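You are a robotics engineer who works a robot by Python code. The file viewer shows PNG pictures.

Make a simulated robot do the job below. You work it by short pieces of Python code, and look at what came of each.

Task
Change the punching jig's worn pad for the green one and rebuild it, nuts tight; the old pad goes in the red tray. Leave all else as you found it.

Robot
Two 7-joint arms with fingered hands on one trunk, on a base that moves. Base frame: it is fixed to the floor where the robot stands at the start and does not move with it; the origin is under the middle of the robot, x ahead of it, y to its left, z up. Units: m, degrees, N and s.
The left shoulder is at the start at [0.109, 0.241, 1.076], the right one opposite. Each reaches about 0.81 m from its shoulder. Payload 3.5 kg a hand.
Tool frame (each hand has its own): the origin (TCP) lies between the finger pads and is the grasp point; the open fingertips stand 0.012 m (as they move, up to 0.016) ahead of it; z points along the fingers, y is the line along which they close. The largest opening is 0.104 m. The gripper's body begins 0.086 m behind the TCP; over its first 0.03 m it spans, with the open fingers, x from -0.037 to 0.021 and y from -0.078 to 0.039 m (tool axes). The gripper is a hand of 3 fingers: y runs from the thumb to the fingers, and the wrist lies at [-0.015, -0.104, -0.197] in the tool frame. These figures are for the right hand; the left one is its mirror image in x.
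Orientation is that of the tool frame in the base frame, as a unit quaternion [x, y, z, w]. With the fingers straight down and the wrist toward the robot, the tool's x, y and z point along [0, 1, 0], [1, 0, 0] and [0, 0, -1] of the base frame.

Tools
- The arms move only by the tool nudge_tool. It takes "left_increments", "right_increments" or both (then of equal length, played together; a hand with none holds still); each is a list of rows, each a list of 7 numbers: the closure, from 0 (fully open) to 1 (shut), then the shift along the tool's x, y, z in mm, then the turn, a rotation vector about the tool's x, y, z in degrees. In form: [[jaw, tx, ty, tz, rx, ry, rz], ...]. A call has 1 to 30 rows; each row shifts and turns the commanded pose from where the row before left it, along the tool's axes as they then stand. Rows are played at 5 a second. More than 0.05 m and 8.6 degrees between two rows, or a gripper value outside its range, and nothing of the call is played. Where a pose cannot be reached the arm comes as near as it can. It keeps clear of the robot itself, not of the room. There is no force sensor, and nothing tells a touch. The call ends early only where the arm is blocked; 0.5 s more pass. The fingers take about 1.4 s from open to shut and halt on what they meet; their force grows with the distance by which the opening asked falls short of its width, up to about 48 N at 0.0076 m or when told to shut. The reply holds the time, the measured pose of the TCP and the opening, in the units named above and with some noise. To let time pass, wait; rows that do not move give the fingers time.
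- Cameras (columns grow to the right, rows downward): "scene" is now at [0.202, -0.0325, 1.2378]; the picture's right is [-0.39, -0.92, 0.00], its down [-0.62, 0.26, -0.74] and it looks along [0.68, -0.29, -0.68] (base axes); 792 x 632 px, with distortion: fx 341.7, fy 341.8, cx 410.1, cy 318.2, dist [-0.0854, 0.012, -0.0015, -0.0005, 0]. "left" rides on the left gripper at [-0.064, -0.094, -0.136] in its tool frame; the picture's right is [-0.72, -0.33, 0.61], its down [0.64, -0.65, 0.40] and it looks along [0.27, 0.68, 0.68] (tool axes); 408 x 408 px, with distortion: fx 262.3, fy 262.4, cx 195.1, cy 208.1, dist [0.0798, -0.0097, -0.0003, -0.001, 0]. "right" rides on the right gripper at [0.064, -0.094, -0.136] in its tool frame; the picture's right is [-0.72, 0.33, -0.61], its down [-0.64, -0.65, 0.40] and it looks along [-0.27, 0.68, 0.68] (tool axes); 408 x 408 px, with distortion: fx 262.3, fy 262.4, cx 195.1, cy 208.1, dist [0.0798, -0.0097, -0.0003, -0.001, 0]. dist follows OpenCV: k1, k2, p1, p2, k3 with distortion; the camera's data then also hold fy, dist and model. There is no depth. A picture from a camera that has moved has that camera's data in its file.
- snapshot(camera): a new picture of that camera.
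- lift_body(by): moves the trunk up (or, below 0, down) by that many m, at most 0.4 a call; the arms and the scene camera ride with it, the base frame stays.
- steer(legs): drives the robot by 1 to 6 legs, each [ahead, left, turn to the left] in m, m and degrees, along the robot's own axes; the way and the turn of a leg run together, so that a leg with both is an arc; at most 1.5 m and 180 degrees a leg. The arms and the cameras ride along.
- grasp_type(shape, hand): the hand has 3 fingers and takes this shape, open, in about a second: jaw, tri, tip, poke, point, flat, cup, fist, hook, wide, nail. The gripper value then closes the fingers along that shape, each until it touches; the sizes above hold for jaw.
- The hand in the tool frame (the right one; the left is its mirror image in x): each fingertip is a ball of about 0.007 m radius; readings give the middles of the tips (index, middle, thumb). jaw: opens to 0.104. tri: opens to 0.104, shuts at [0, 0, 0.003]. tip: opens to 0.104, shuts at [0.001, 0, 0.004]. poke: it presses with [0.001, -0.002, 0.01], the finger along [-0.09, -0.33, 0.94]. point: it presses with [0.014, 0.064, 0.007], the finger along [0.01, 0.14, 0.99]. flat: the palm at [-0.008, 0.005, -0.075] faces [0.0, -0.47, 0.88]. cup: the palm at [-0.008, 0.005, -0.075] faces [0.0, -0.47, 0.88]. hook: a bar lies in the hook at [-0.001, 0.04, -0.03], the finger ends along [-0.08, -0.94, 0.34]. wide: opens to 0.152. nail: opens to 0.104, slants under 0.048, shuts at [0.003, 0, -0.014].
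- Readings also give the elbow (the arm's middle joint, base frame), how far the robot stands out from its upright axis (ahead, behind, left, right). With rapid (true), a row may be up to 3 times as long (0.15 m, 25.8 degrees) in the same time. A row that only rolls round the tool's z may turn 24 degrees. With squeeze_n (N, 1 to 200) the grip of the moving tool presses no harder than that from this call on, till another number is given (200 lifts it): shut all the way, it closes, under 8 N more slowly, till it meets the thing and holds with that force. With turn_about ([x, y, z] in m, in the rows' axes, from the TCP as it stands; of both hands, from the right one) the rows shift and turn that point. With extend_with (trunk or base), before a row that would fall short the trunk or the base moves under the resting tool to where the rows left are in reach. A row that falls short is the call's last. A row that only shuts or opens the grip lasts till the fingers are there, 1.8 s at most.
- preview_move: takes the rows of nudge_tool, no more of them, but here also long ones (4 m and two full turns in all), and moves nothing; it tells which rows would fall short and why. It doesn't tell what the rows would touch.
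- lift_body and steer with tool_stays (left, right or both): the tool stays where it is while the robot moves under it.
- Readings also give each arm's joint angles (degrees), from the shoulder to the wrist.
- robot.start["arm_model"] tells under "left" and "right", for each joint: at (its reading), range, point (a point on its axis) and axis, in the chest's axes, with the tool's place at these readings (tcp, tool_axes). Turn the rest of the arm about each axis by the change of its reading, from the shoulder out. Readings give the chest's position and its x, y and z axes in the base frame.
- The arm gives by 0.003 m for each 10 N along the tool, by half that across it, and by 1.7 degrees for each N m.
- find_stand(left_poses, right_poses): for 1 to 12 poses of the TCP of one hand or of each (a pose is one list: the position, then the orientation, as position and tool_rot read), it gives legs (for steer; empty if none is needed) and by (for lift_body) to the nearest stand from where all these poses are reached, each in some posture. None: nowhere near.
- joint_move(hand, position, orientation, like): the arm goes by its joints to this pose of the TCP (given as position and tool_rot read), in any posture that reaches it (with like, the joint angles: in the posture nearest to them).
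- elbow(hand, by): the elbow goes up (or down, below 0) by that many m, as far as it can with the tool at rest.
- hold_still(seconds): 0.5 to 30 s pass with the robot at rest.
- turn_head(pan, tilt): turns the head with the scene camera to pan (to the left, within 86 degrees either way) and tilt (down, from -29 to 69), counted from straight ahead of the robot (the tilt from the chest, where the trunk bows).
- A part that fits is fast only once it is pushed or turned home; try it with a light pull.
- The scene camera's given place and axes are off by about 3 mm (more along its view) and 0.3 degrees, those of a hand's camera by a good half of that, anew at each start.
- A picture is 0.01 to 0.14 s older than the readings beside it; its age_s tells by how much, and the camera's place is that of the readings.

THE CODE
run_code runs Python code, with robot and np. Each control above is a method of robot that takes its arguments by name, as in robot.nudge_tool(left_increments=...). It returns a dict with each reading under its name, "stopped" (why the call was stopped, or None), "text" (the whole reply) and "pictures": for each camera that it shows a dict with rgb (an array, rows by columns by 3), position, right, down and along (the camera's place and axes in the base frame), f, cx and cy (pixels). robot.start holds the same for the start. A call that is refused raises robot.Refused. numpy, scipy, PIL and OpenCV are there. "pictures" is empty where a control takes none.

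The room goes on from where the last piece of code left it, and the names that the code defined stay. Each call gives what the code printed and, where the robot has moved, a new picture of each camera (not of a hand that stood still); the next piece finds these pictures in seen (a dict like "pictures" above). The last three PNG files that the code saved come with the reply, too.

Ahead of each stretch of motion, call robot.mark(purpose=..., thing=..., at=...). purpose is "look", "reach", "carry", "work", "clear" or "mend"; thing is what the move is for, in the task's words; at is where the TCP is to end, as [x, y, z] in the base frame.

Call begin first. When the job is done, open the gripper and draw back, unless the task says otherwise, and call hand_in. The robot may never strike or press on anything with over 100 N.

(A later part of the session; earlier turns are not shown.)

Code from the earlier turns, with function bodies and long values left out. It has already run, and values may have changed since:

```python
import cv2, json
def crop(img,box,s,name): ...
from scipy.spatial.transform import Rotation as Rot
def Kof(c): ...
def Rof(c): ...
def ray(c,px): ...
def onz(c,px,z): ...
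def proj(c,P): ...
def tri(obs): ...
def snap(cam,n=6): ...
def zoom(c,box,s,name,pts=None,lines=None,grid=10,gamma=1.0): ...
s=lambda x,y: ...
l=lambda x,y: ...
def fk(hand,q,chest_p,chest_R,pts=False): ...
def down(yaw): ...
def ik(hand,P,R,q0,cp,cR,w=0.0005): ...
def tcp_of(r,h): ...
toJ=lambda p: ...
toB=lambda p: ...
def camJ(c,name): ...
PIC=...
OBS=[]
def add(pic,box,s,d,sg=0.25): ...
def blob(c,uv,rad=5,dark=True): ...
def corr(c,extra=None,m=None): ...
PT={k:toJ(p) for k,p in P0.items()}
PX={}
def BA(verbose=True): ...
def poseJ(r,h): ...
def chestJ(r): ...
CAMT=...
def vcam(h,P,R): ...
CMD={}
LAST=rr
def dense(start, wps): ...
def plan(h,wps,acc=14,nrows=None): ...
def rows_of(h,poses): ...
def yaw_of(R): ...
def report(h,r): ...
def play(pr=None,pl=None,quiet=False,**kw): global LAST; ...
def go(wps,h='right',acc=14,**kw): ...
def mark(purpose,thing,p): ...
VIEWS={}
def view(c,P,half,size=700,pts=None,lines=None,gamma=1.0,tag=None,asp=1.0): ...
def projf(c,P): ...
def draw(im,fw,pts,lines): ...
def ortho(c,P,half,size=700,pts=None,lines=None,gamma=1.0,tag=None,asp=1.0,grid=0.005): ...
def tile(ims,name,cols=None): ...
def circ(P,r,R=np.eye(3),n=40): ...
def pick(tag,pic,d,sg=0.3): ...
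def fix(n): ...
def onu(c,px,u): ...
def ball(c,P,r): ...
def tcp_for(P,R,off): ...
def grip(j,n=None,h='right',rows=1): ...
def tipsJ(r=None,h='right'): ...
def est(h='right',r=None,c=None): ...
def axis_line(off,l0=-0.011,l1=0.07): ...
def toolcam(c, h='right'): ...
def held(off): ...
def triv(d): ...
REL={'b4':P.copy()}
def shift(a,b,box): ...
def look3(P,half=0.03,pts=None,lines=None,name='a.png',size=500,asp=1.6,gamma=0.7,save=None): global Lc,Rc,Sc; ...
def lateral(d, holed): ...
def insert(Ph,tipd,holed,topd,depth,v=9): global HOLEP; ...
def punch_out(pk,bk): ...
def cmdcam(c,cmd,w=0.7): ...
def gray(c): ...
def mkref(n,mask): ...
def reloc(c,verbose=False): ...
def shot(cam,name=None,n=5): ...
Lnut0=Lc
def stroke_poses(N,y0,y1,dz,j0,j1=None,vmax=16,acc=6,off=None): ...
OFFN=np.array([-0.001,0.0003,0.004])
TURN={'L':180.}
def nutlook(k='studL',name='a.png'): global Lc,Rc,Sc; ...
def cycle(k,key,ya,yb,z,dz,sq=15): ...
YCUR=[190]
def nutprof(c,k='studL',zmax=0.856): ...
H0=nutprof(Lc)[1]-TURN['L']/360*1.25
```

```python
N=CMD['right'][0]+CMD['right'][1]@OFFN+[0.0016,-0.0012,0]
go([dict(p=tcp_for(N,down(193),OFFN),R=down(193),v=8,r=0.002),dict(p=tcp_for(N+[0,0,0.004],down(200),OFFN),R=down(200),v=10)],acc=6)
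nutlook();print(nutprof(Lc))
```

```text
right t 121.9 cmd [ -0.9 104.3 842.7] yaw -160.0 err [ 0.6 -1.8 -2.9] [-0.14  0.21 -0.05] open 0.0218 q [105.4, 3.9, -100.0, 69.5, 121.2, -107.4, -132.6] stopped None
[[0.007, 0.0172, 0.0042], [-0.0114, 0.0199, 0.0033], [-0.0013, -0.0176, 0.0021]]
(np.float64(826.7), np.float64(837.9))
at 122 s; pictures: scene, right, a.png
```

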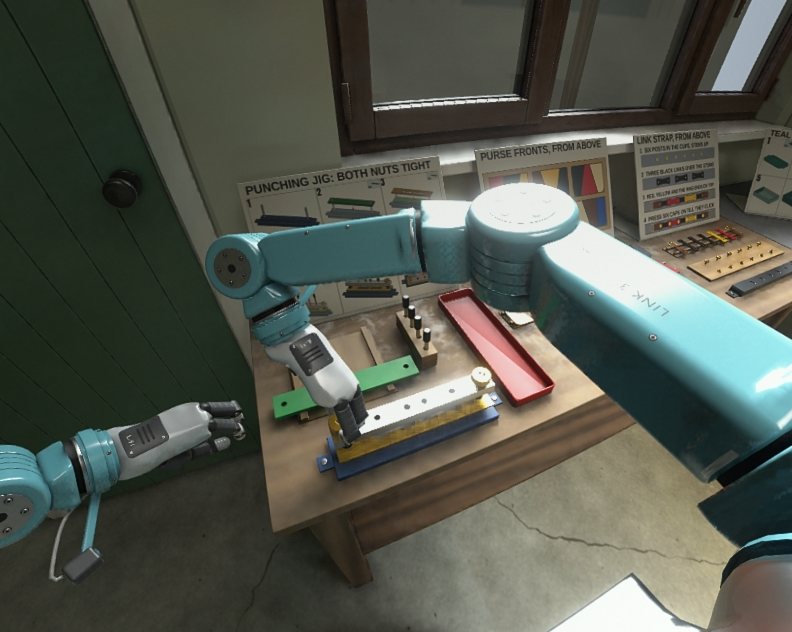

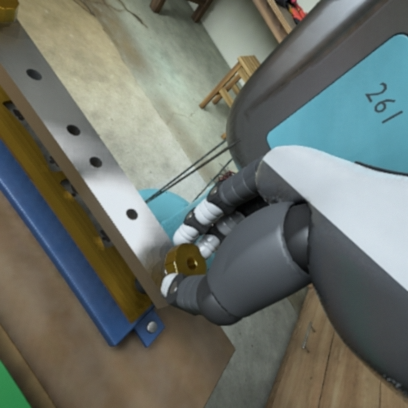

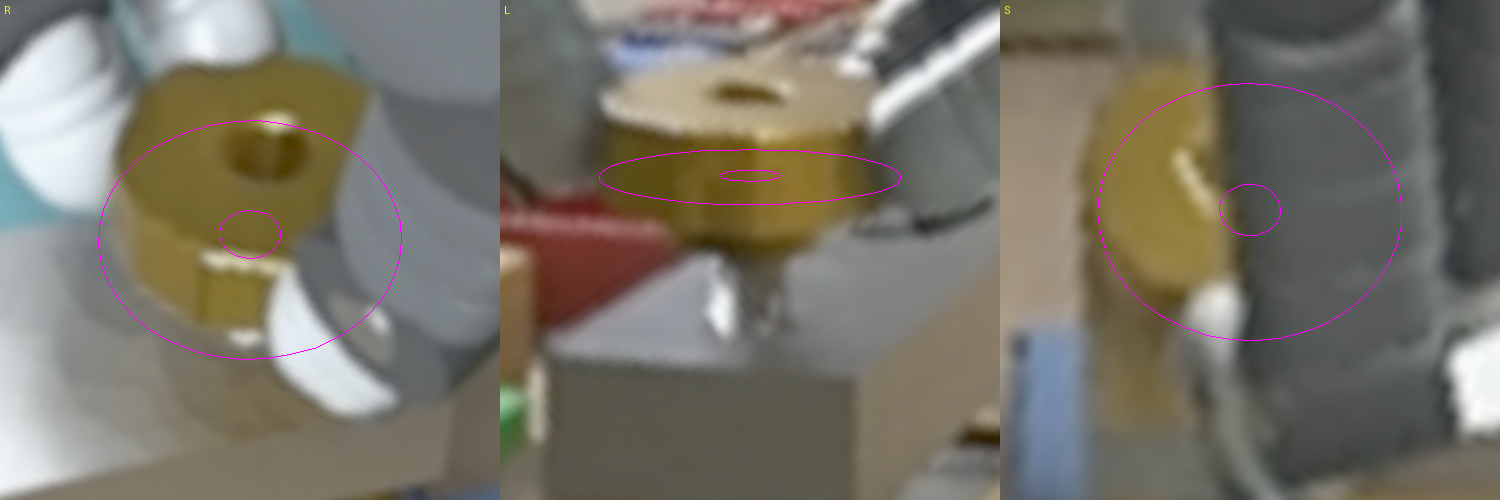

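```python
def zat(c,px,xy):
    o,d=ray(c,px);t=np.dot(np.array(xy)-o[:2],d[:2])/np.dot(d[:2],d[:2]);return (o+d*t)*1e3
c=corr(PIC['Hb1'],PX['Hb1']);view(c,PT['b1']+[0,0,.015],0.03,500,asp=1.6,tag='t');print(zat(c,VIEWS['t'][1](294,713),PT['blk_nr'][:2]))
# the earlier side view was drawn before the refit: redraw and check with an overlay
c=fix('L2');zt=0.741
ln=[[np.r_[PT[k][:2],zt] for k in('blk_fl','blk_nl','blk_nr')],[(0.031,0.133,zt),(-0.039,0.133,zt),(-0.041,-0.133,zt)],[(0.031,0.133,0.7525),(-0.039,0.133,0.7525),(-0.041,-0.133,0.7525)]]
view(c,(0.03,0.07,0.76),0.11,1200,lines=ln,asp=0.6,gamma=0.7).save('b.png')
NUT={'L':np.array([0.058,0.12,0.0])}
N=CMD['right'][0]+CMD['right'][1]@OFFN
D=np.array([0.058,0.12,0.766])
mark("carry","left nut",tcp_for(D,down(90),OFFN))
go([dict(p=tcp_for(N+[0.0003,-0.0006,0.012],down(200),OFFN),v=7,r=0.004),dict(p=tcp_for(N+[0,0,0.026],down(195),OFFN),R=down(195),v=20,r=0.01),dict(p=tcp_for(D+[0,0,0.085],down(110),OFFN),R=down(110),r=0.025),dict(p=tcp_for(D,down(90),OFFN),R=down(90),v=25)],acc=10)
look3(D-[0,0,.008],half=0.035,asp=1.2,pts=[(0.058,0.12,zt)]);est(c=Rc)
```

```text
[102.651  -93.0033 746.5639]
right t 126.6 cmd [ 57.  119.7 770. ] yaw 90.0 err [ 3.4  1.7 -0.5] [-0.1  -0.13  0.01] open 0.0201 q [105.3, 26.2, -112.5, 89.6, 117.6, -37.1, -43.9] stopped None
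[[0.005, 0.0148, 0.0043], [-0.0107, 0.0174, 0.0041], [0.0006, -0.0188, 0.0034]]
read [ 3.4  1.7 -0.5] fk [ 3.7  0.9 -1.3] cam [2.  1.5 0.4] [-0.09  0.11  0.04]
at 127 s; pictures: scene, right, b.png, a.png
```

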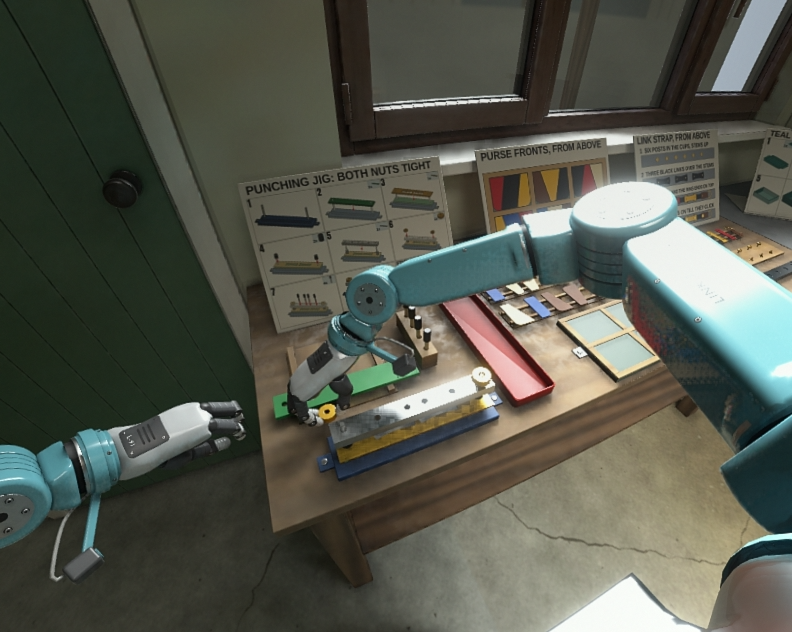

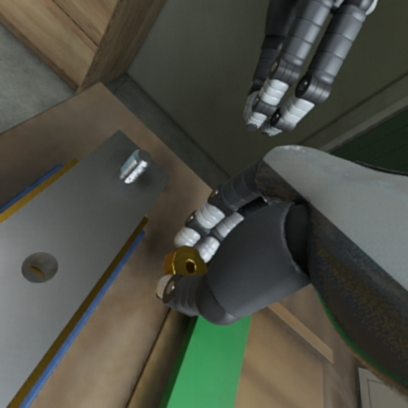

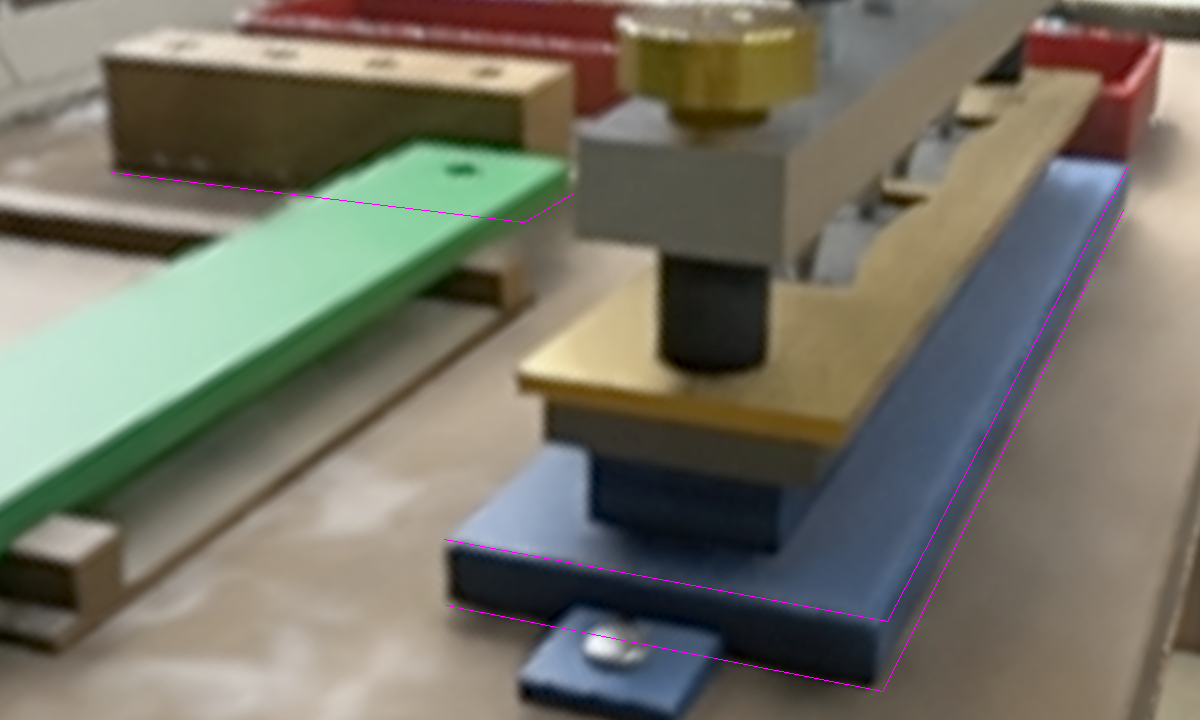

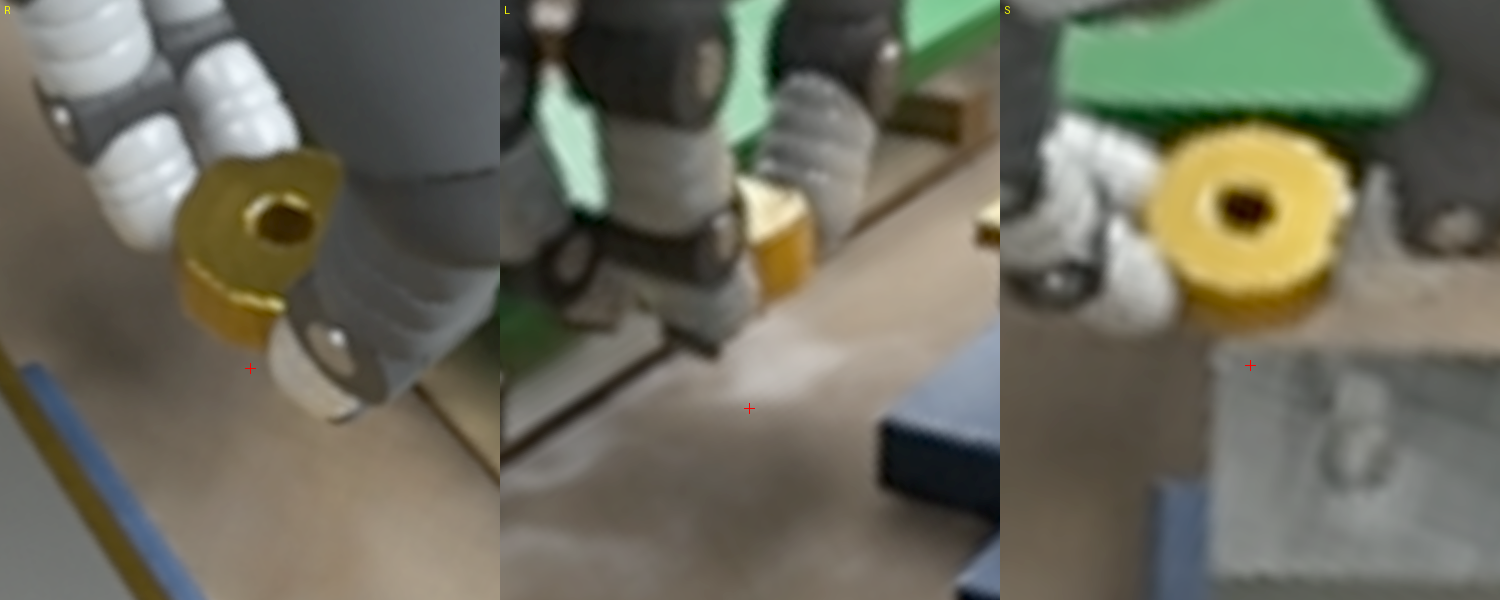

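```python
top,e=triv(dict(R=(282,220),S=(245,208)));print(top*1e3,e)
c=Lc
print(onz(Sc,VIEWS['S'][1](245,208),0.770)*1e3,onz(Rc,VIEWS['R'][1](282,220),0.770)*1e3, onz(toolcam(Rc),VIEWS['R'][1](282,220),0.0)*1e3)
P=CMD['right'][0]+[-0.003,-0.001,-0.0115]
go([dict(p=P,v=7)],acc=5)
look3(np.array([0.058,0.12,0.75]),half=0.035,asp=1.2,pts=[(0.058,0.12,zt)]);est(c=Rc['raw'])
```

```text
[ 63.9503 120.6871 771.2186] [[0.68, 0.1], [0.14, 0.25]]
[ 65.3338 120.8054 770.    ] [ 64.0777 121.2492 770.    ] [-5.5868  0.8808  0.    ]
right t 127.7 cmd [ 54.  118.7 758.5] yaw 90.0 err [ 3.1  1.2 -3.4] [-0.1  -0.13  0.01] open 0.0201 q [103.8, 26.3, -112.9, 89.7, 116.5, -36.0, -44.0] stopped None
[[0.005, 0.0148, 0.0043], [-0.0107, 0.0174, 0.0041], [-0.0004, -0.0188, 0.0027]]
read [ 3.1  1.2 -3.4] fk [ 2.6  0.6 -2.9] cam [ 3.8  0.4 -1.7] [-0.13  0.04  0.08]
at 128 s; pictures: scene, right, a.png
```

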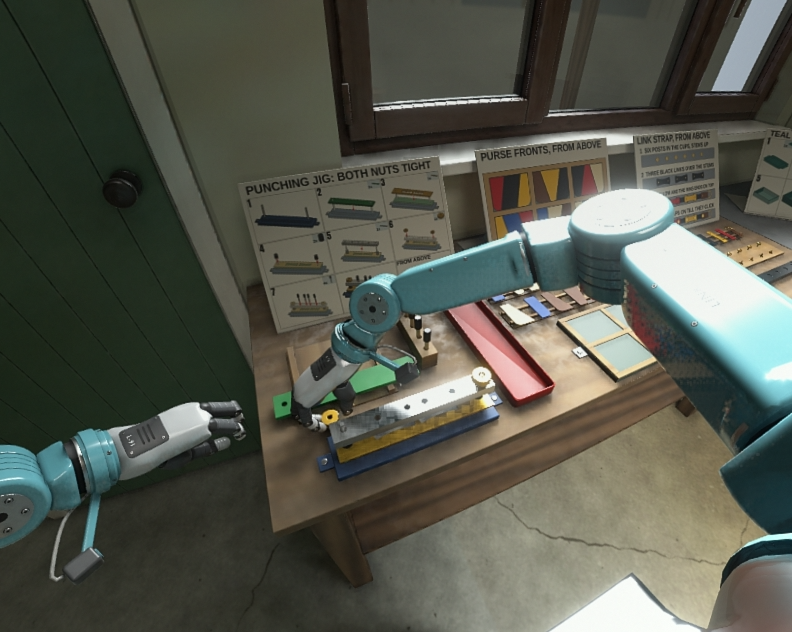

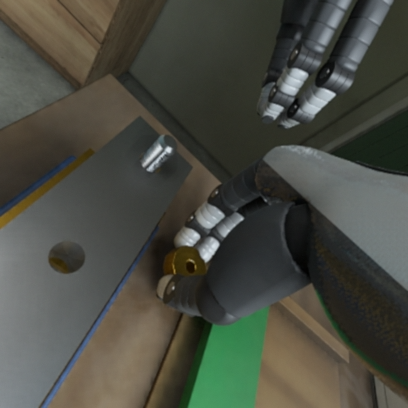

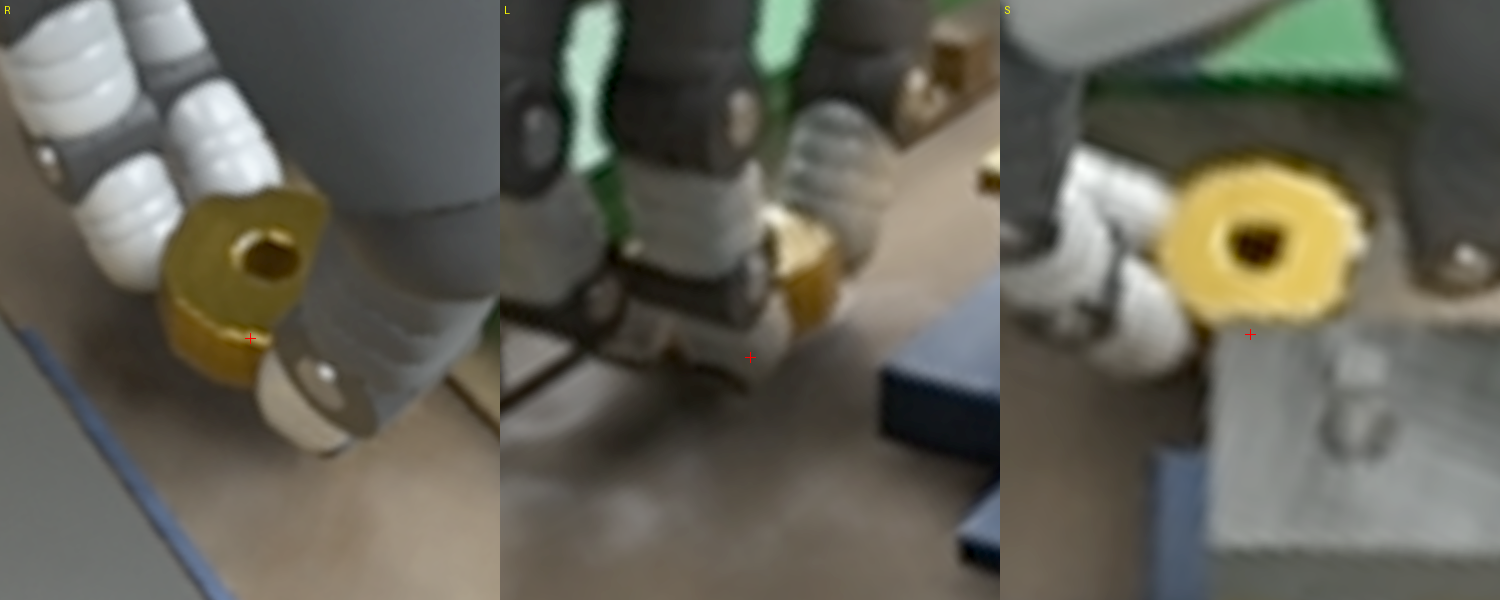

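```python
P=CMD['right'][0].copy(); REL['nutL']=P.copy()
mark("clear","left nut",P+[0,0,0.08]); play([(P,down(90),0.64)])
N=np.r_[PT['studR'][:2],0.8265]; YR0=10; G=tcp_for(N,down(YR0),OFFN)
mark("reach","right nut",G)
go([dict(p=P+[0,0,0.105],v=30,r=0.03),dict(p=G+[0,0,0.05],R=down(YR0),jaw=0.58,r=0.025),dict(p=G+[-0.001,0,0.022],v=20)])
look3(N,half=0.035,lines=[circ(PT['studR'],0.015),circ(PT['studR'],0.003)],asp=1.2);est(c=Rc['raw'])
tile([view(c,(0.058,0.12,0.75),0.03,500,pts=[(0.058,0.12,0.756)],tag=t+'n') for c,t in((Lc,'L'),(Sc,'S'))],'b.png')
```

```text
right t 129.0 cmd [ 54.  118.7 758.5] yaw 90.0 err [ 3.4  1.4 -2.9] [-0.1  -0.13  0.01] open 0.0371 q [103.9, 26.3, -112.8, 89.7, 116.5, -36.0, -44.0] stopped None
right t 133.0 cmd [  -7.4 -108.1  852.5] yaw 10.0 err [ 2.4  3.1 -2.1] [-0.16 -0.03  0.14] open 0.0422 q [130.5, 73.8, -124.6, 140.9, 52.2, -60.5, 67.9] stopped None
[[0.0059, 0.0282, 0.0035], [-0.0112, 0.0296, 0.0034], [0.0002, -0.0288, 0.0026]]
read [ 2.4  3.1 -2.1] fk [ 2.4  1.7 -3.1] cam [ 3.3  3.4 -1.2] [-0.13  0.05  0.08]
at 133 s; pictures: scene, right, a.png, b.png
```

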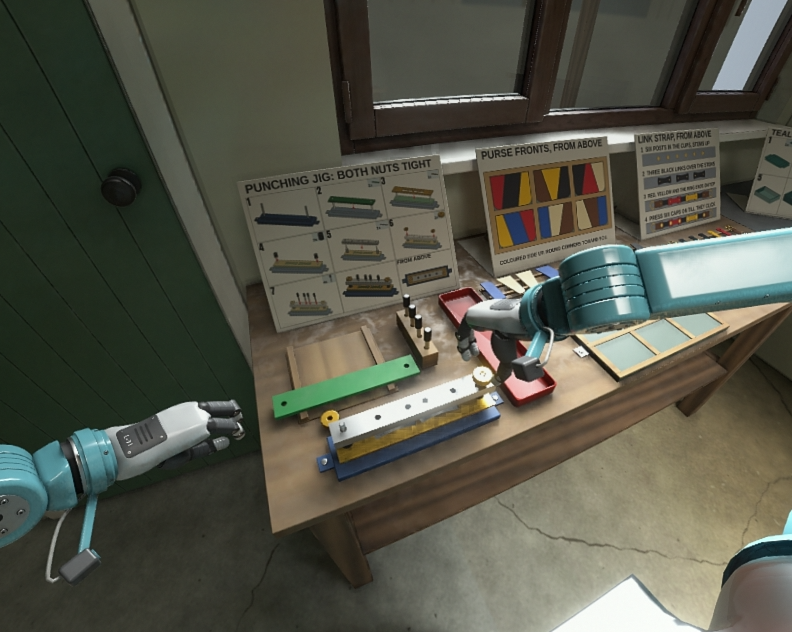

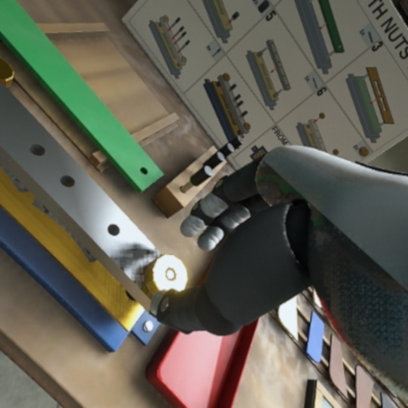

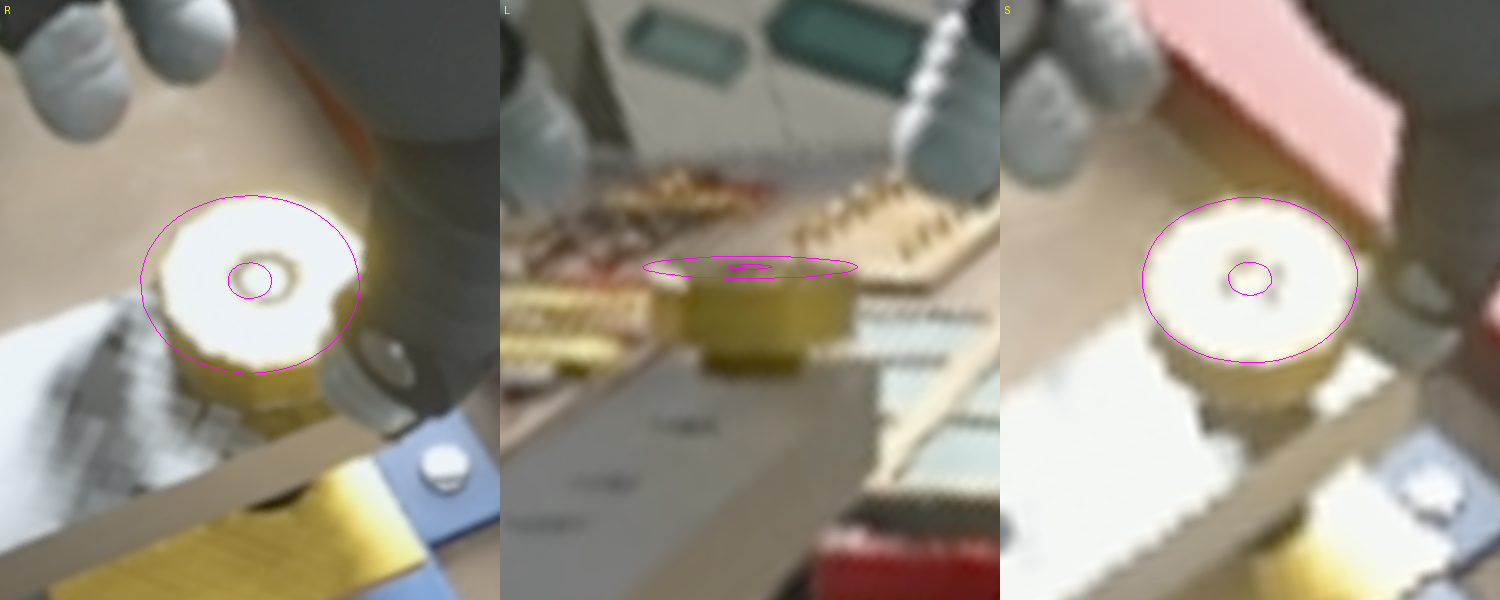

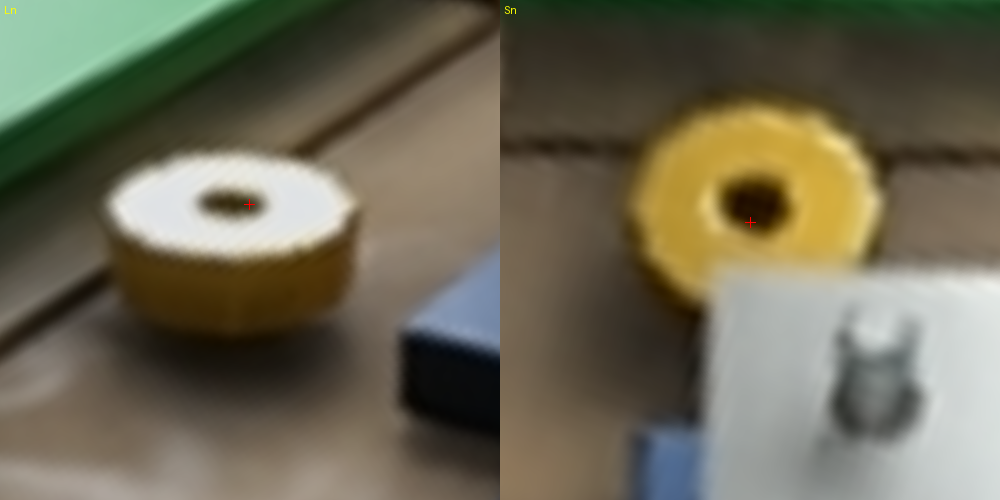

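```python
def sync(w=1.0,rot=0.5):
    r=LAST;c=camJ(snap('right',1),'right');p,R=poseJ(r,'right');p2,R2=fk('right',r['right_joint angles'],*chestJ(r))
    R3=Rof(c)@CAMT['right'][1].T;p3=c['position']-CMD['right'][1]@CAMT['right'][0]
    e=(p+p2+[0.0005,0.0006,0]+p3)/3-CMD['right'][0];a=np.mean([Rot.from_matrix(x@CMD['right'][1].T).as_rotvec() for x in(R,R3)],0)
    CMD['right']=[CMD['right'][0]+w*e,Rot.from_rotvec(rot*a).as_matrix()@CMD['right'][1],CMD['right'][2]];print('sync',(e*1e3).round(1),np.degrees(a).round(2))
NUT['L'],e=triv(dict(Ln=(232,203),Sn=(255,205)));print(NUT['L']*1e3,e)
sync()
c=shot('right','R12');view(c,N,0.035,500,asp=1.2,tag='R2');px=VIEWS['R'][1](266,279);print(onz(c,px,0.8313)*1e3)
OBS.append(('studR','R12',px,0.25));OBS.append(('gR','R12',blob(c,projf(c,PT['gR'])[0],5),0.2));print(OBS[-1][2]-projf(c,PT['gR'])[0])
OBS.append(('scrR','R12',VIEWS['R'][1](444,466),0.6))
BA(verbose=('studL','studR','gL','gR'));print(PX['R12']*1e3)
N=np.r_[PT['studR'][:2],0.8265]
go([dict(p=tcp_for(N+[0,0,0.01],down(YR0),OFFN),R=down(YR0),jaw=0.6,v=12,r=0.006),dict(p=tcp_for(N,down(YR0),OFFN),jaw=0.62,v=12)])
mark("work","right nut",tcp_for(N,down(200),OFFN))
pp=[(CMD['right'][0],CMD['right'][1],1.0)]+stroke_poses(N,YR0,200,0.001,1.0,vmax=16,acc=4)
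print(robot.preview_move(right_increments=rows_of('right',pp))['text'])
LnutR0=Lc
play(pp,squeeze_n=30);TURN['R']=190.;YCUR=[200]
nutlook('studR');print(nutprof(LnutR0,'studR'),nutprof(Lc,'studR'))
```

```text
[ 60.8789 119.4391 755.3411] [[-0.04, 0.02], [0.02, 0.03]]
sync [ 2.9  2.9 -2.1] [-0.14  0.01  0.11]
[  -5.6582 -108.5733  831.3   ]
[-0.4703 -0.6039]
rms 0.47508068664640474
scene [2.23 1.54 0.8 ] [0.23 0.08 0.33]
right [ 0.95 -0.28  0.4 ] [ 0.03 -0.16  0.05]
left [ 0.28  0.87 -2.86] [-0.06  0.06  0.07]
gL [112.  183.3 762.5] [0.4 0.4 1. ]
gR [107.4 -32.4 762.4] [0.4 0.4 1. ]
studL [ -3.1 106.4 831.6] [0.4 0.4 0.9]
studR [  -5.9 -109.   831.3] [0.5 0.5 1. ]
[ 0.1724  0.4537  0.0573 -0.3558  0.3052  0.1349]
right t 134.0 cmd [  -6.4 -108.1  830.5] yaw 10.0 err [-0.6 -1.4  1. ] [-0.32 -0.06  0.14] open 0.0399 q [127.0, 74.1, -125.8, 140.5, 47.3, -58.8, 69.3] stopped None
every row is in reach
right fingertips at the last pose, as now bent (base frame): [[0.591, -0.337, 0.829], [0.588, -0.32, 0.829], [0.644, -0.323, 0.83]]
right t 138.7 cmd [  -5.3 -109.9  831.5] yaw -160.0 err [ 0.7 -4.4  1.5] [-0.26  0.01  0.04] open 0.0172 q [115.4, 38.0, -114.3, 93.2, 117.0, -104.0, -148.3] stopped None
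[[0.0102, 0.01, 0.0019], [-0.0119, 0.0178, 0.0046], [0.0035, -0.0172, 0.0017]]
(np.float64(817.5), np.float64(830.8)) (np.float64(818.1), np.float64(831.2))
at 139 s; pictures: scene, right, a.png
```

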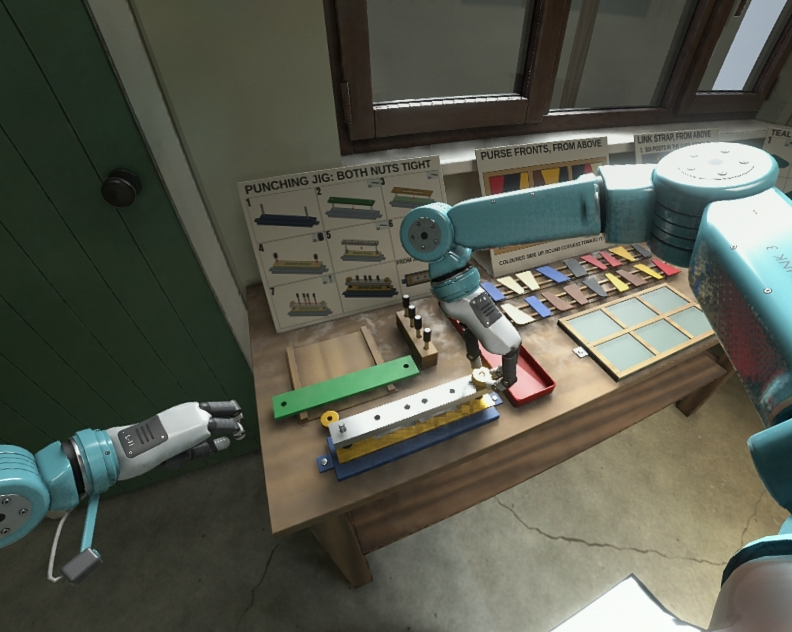

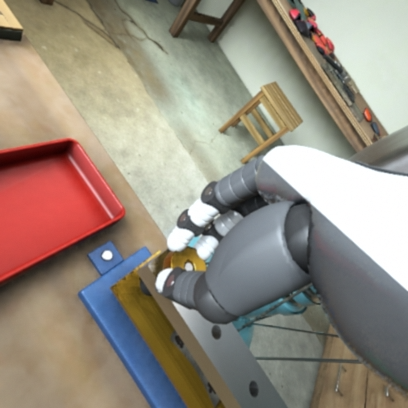

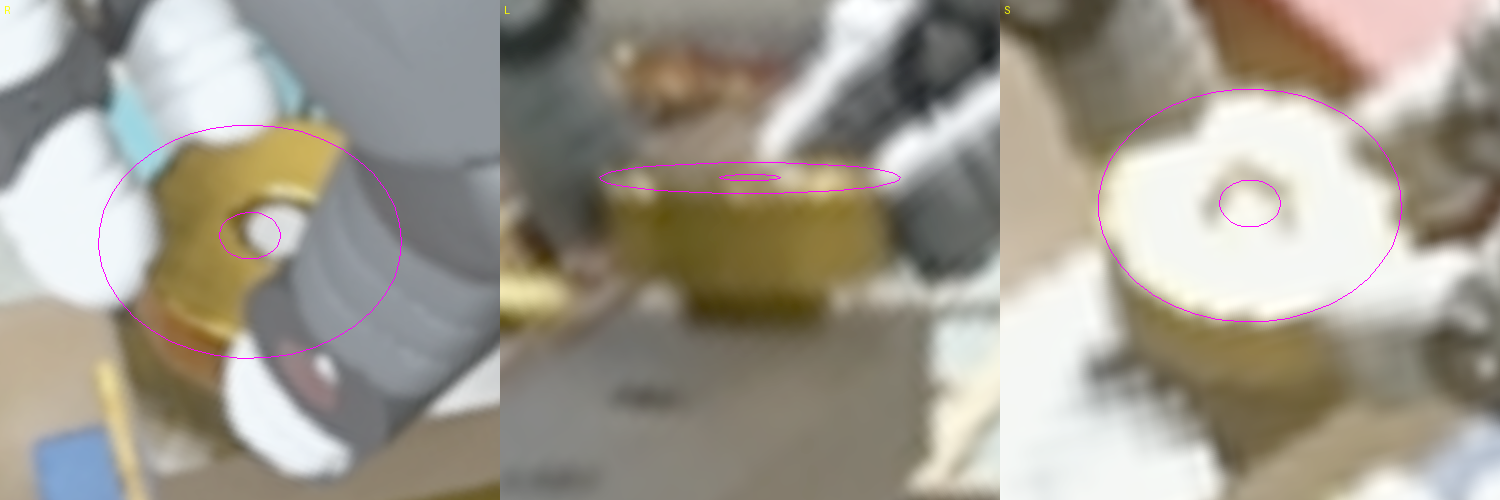

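```python
OFFN=np.array([-0.0003,0.0003,0.004]);YR0=0
def swing(k,ya,z,j=0.63):
    p0=CMD['right'][0]+CMD['right'][1]@OFFN;N=np.r_[PT[k][:2],z]
    pp=stroke_poses(np.r_[N[:2],p0[2]],YCUR[0],ya,z-p0[2],j,vmax=23,acc=8)
    play([(CMD['right'][0],CMD['right'][1],j)]+pp);YCUR[0]=ya
swing('studR',YR0,0.827);sync(0.0,0.0)
nutlook('studR');print(nutprof(Lc,'studR'))
```

```text
right t 142.7 cmd [  -6.2 -108.7  831. ] yaw 0.0 err [-0.4 -1.9  0.5] [ 0.    0.   -0.49] open 0.0383 q [110.9, 72.8, -109.3, 141.8, 43.9, -70.4, 79.7] stopped None
sync [-0.2 -0.9  1.4] [ 0.04 -0.02 -0.52]
[[0.0054, 0.0256, 0.0044], [-0.0112, 0.0278, 0.0039], [0.0012, -0.0267, 0.0023]]
(np.float64(817.6), np.float64(831.3))
at 143 s; pictures: scene, right, a.png
```

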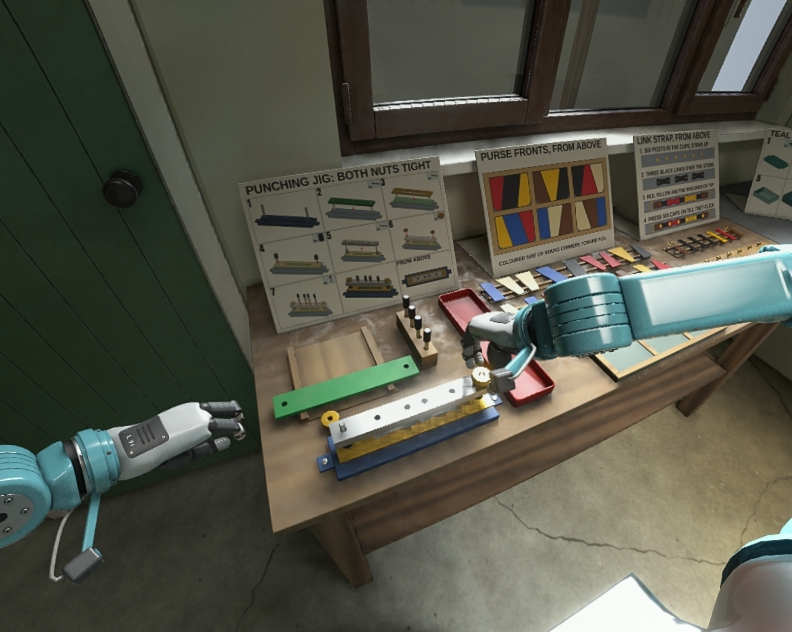

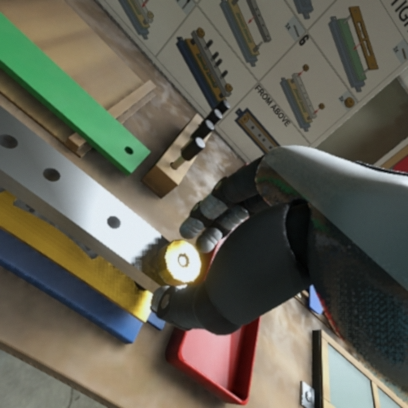

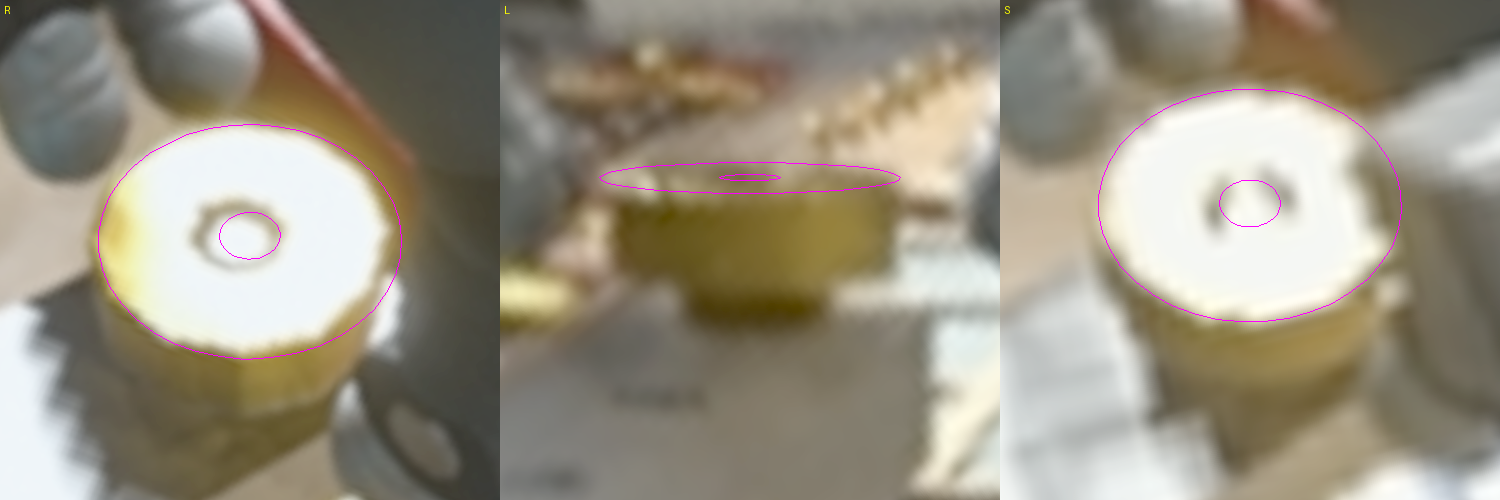

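```python
CMD['right']=[CMD['right'][0]+[-0.0002,-0.0011,0.001],Rot.from_euler('z',-0.4,degrees=True).as_matrix()@CMD['right'][1],CMD['right'][2]]
N=np.r_[PT['studR'][:2],0.827]
p1=(tcp_for(N,down(0),OFFN),down(0),0.63)
pp=[p1,(p1[0],p1[1],1.0)]+stroke_poses(N,0,205,0.0008,1.0,vmax=22,acc=8)
print(robot.preview_move(right_increments=rows_of('right',pp+stroke_poses(N,205,-20,0,0.63,vmax=23,acc=8)))['text'])
play(pp,squeeze_n=12);TURN['R']+=205;YCUR=[205]
nutlook('studR');print(nutprof(Lc,'studR'),830.8+TURN['R']/360*1.25)
```

```text
every row is in reach
right fingertips at the last pose, as now bent (base frame): [[0.642, -0.334, 0.827], [0.634, -0.349, 0.827], [0.594, -0.31, 0.828]]
right t 146.8 cmd [  -5.5 -109.2  831.8] yaw -155.0 err [-1.2 -1.1  0.4] [0.05 0.1  0.41] open 0.0217 q [111.1, 38.5, -108.1, 94.7, 112.5, -108.0, -149.8] stopped None
[[0.0072, 0.017, 0.0046], [-0.011, 0.0161, 0.0029], [0.0004, -0.0197, 0.0029]]
(np.float64(819.4), np.float64(832.5)) 832.1715277777778
at 147 s; pictures: scene, right, a.png
```

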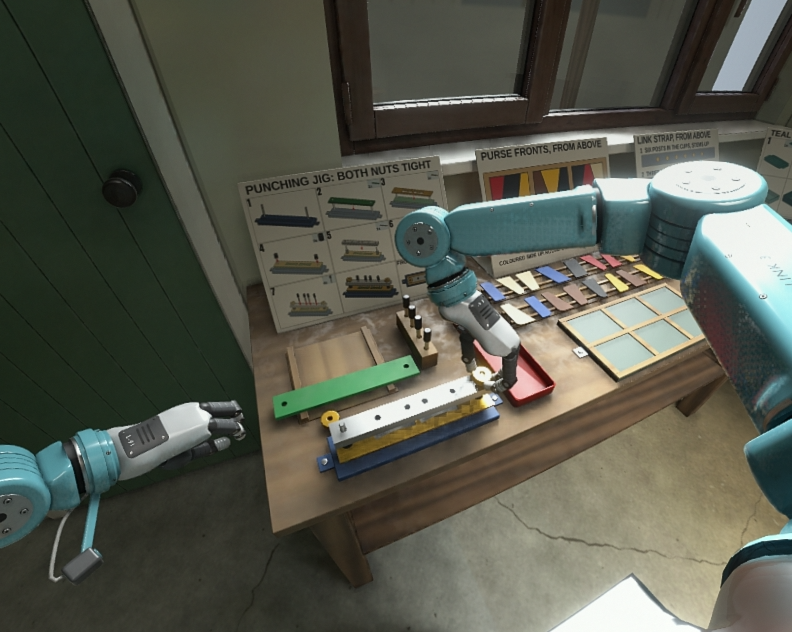

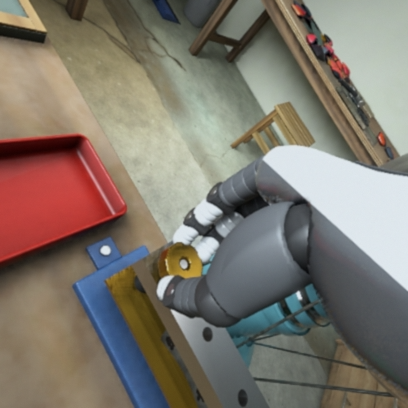

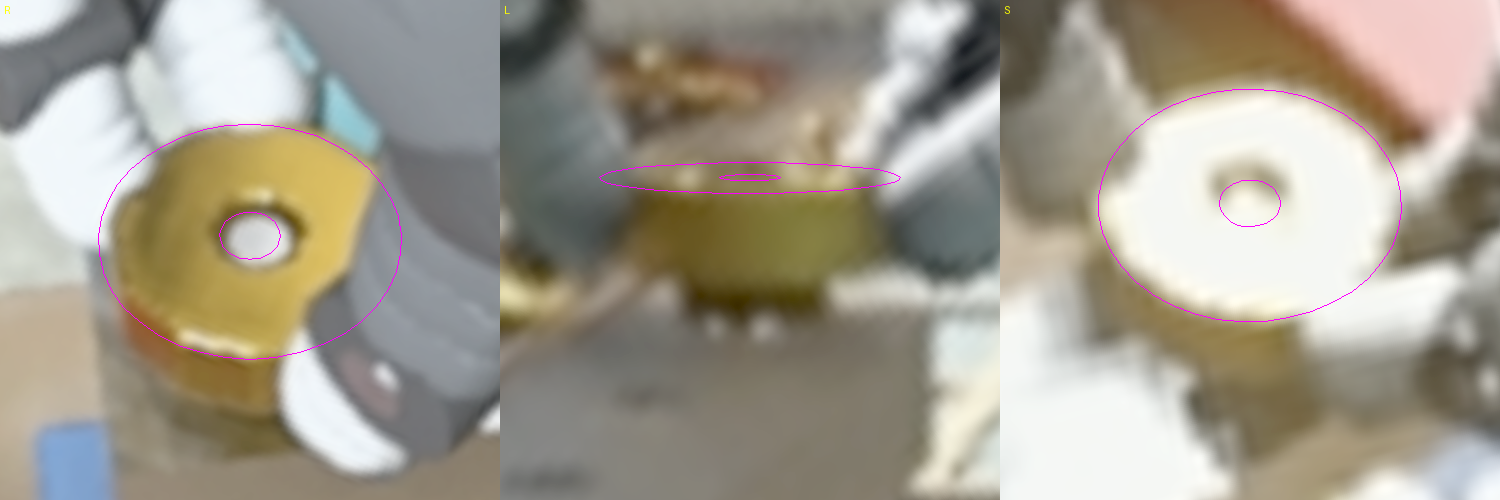

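```python
for i in range(5):
    z=0.8258+TURN['R']/360*0.00125
    cycle('studR','R',-15,205,z,0.0008 if i<4 else 0.003,sq=12);nutlook('studR');lo,hi=nutprof(Lc,'studR');ex=831.0+TURN['R']/360*1.25
    print(lo,hi,'expected',round(ex,1))
    p,_=poseJ(LAST,'right')
    if abs(hi-ex)>0.9 or np.linalg.norm((p-CMD['right'][0])[:2])>0.003: break
```

```text
right t 155.1 cmd [  -5.5 -109.2  832. ] yaw -155.0 err [-0.3 -0.8  0.2] [0.21 0.15 0.41] open 0.023 q [111.5, 38.4, -108.6, 94.6, 112.8, -107.8, -150.2] stopped None
28 rows; turned 615.0
[[0.0066, 0.0179, 0.0039], [-0.0116, 0.0172, 0.0028], [0.0001, -0.0186, 0.0023]]
820.3 832.8 expected 833.1
right t 162.9 cmd [  -5.5 -109.2  832.7] yaw -155.0 err [-1.  -0.5  0.3] [ 0.15  0.05 -0.  ] open 0.0244 q [110.8, 38.3, -108.0, 94.2, 112.6, -108.1, -149.9] stopped None
28 rows; turned 835.0
[[0.0062, 0.0179, 0.0029], [-0.0116, 0.0172, 0.0028], [0.0009, -0.0188, 0.0031]]
820.9 833.8 expected 833.9
right t 170.9 cmd [  -5.5 -109.2  833.5] yaw -155.0 err [-0.6  0.2  1.1] [ 0.15  0.05 -0.  ] open 0.0243 q [111.3, 38.5, -107.8, 94.5, 113.0, -108.4, -149.6] stopped None
28 rows; turned 1055.0
[[0.006, 0.0199, 0.0043], [-0.0116, 0.0172, 0.0028], [0.0003, -0.0192, 0.003]]
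821.6 834.2 expected 834.7
right t 178.9 cmd [  -5.5 -109.2  834.3] yaw -155.0 err [ 0.5 -0.   1.1] [ 0.31  0.36 -0.16] open 0.0232 q [110.4, 38.6, -106.8, 94.4, 112.6, -109.0, -149.3] stopped None
28 rows; turned 1275.0
[[0.0057, 0.0184, 0.0038], [-0.0114, 0.0168, 0.0036], [0.001, -0.0187, 0.0032]]
822.2 835.0 expected 835.4
right t 187.1 cmd [  -5.5 -109.2  837.2] yaw -155.0 err [-1.1 -1.1  1.1] [0.31 0.36 0.09] open 0.0237 q [112.6, 38.6, -108.8, 95.0, 113.9, -108.1, -149.8] stopped None
28 rows; turned 1495.0
[[0.0061, 0.018, 0.0029], [-0.0113, 0.0152, 0.0032], [-0.0002, -0.0204, 0.0034]]
824.4 837.7 expected 836.2
at 187 s; pictures: scene, right, a.png
```

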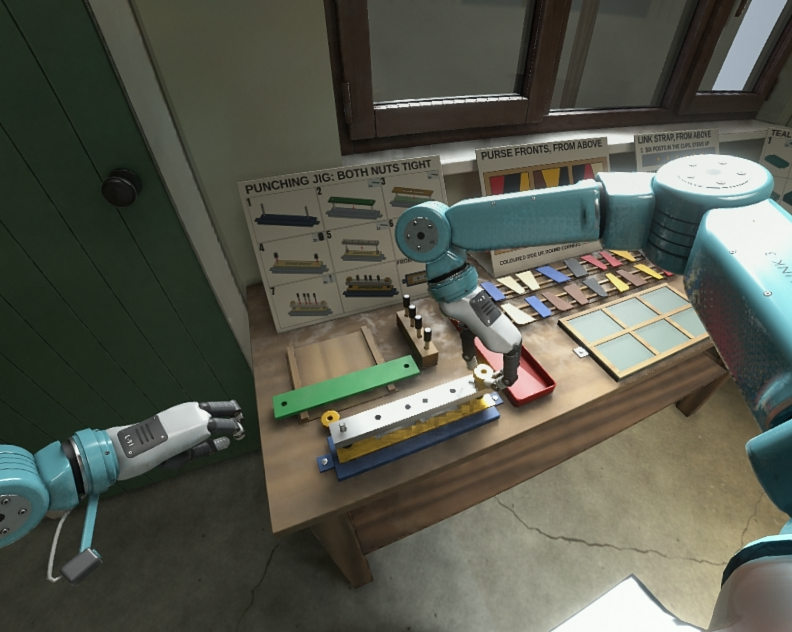

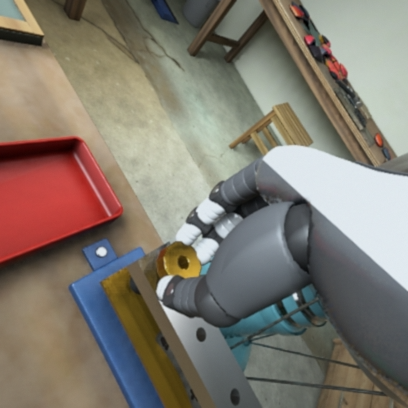

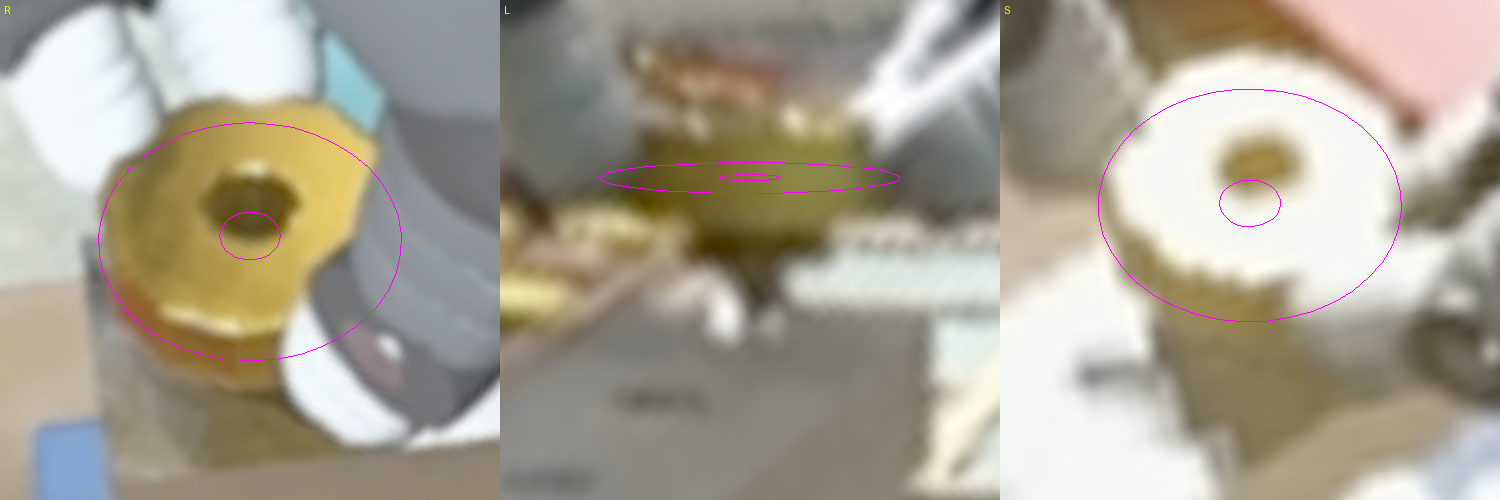

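```python
N=CMD['right'][0]+CMD['right'][1]@OFFN
D=np.array([0.060,-0.11,0.7522])
mark("carry","right nut",tcp_for(D,down(90),OFFN))
go([dict(p=tcp_for(N+[0,0,0.012],down(205),OFFN),v=8,r=0.004),dict(p=tcp_for(N+[0,0,0.024],down(198),OFFN),R=down(198),v=20,r=0.01),dict(p=tcp_for(D+[0,0,0.09],down(110),OFFN),R=down(110),r=0.025),dict(p=tcp_for(D+[0,0,0.008],down(90),OFFN),R=down(90),v=25)],acc=10)
sync()
go([dict(p=tcp_for(D,down(90),OFFN),R=down(90),v=6)],acc=5)
look3(np.array([0.060,-0.11,0.75]),half=0.035,asp=1.2,pts=[(0.060,-0.11,0.7553)])
```

```text
right t 191.7 cmd [  59.7 -110.3  764.2] yaw 90.0 err [-0.9 -1.1 -0.2] [-0.14  0.22  0.24] open 0.0241 q [103.8, 56.6, -111.0, 88.2, 129.5, -54.4, -77.9] stopped None
sync [-0.4 -1.9  0.1] [-0.12  0.22  0.2 ]
right t 192.6 cmd [  59.7 -110.3  756.2] yaw 90.0 err [-0.8 -0.4  0.9] [ 0.09  0.24 -0.22] open 0.024 q [102.6, 56.2, -110.8, 87.8, 129.4, -53.3, -78.1] stopped None
[[0.0059, 0.0196, 0.0035], [-0.0111, 0.0168, 0.0038], [0.0006, -0.0197, 0.0032]]
at 193 s; pictures: scene, right, a.png
```

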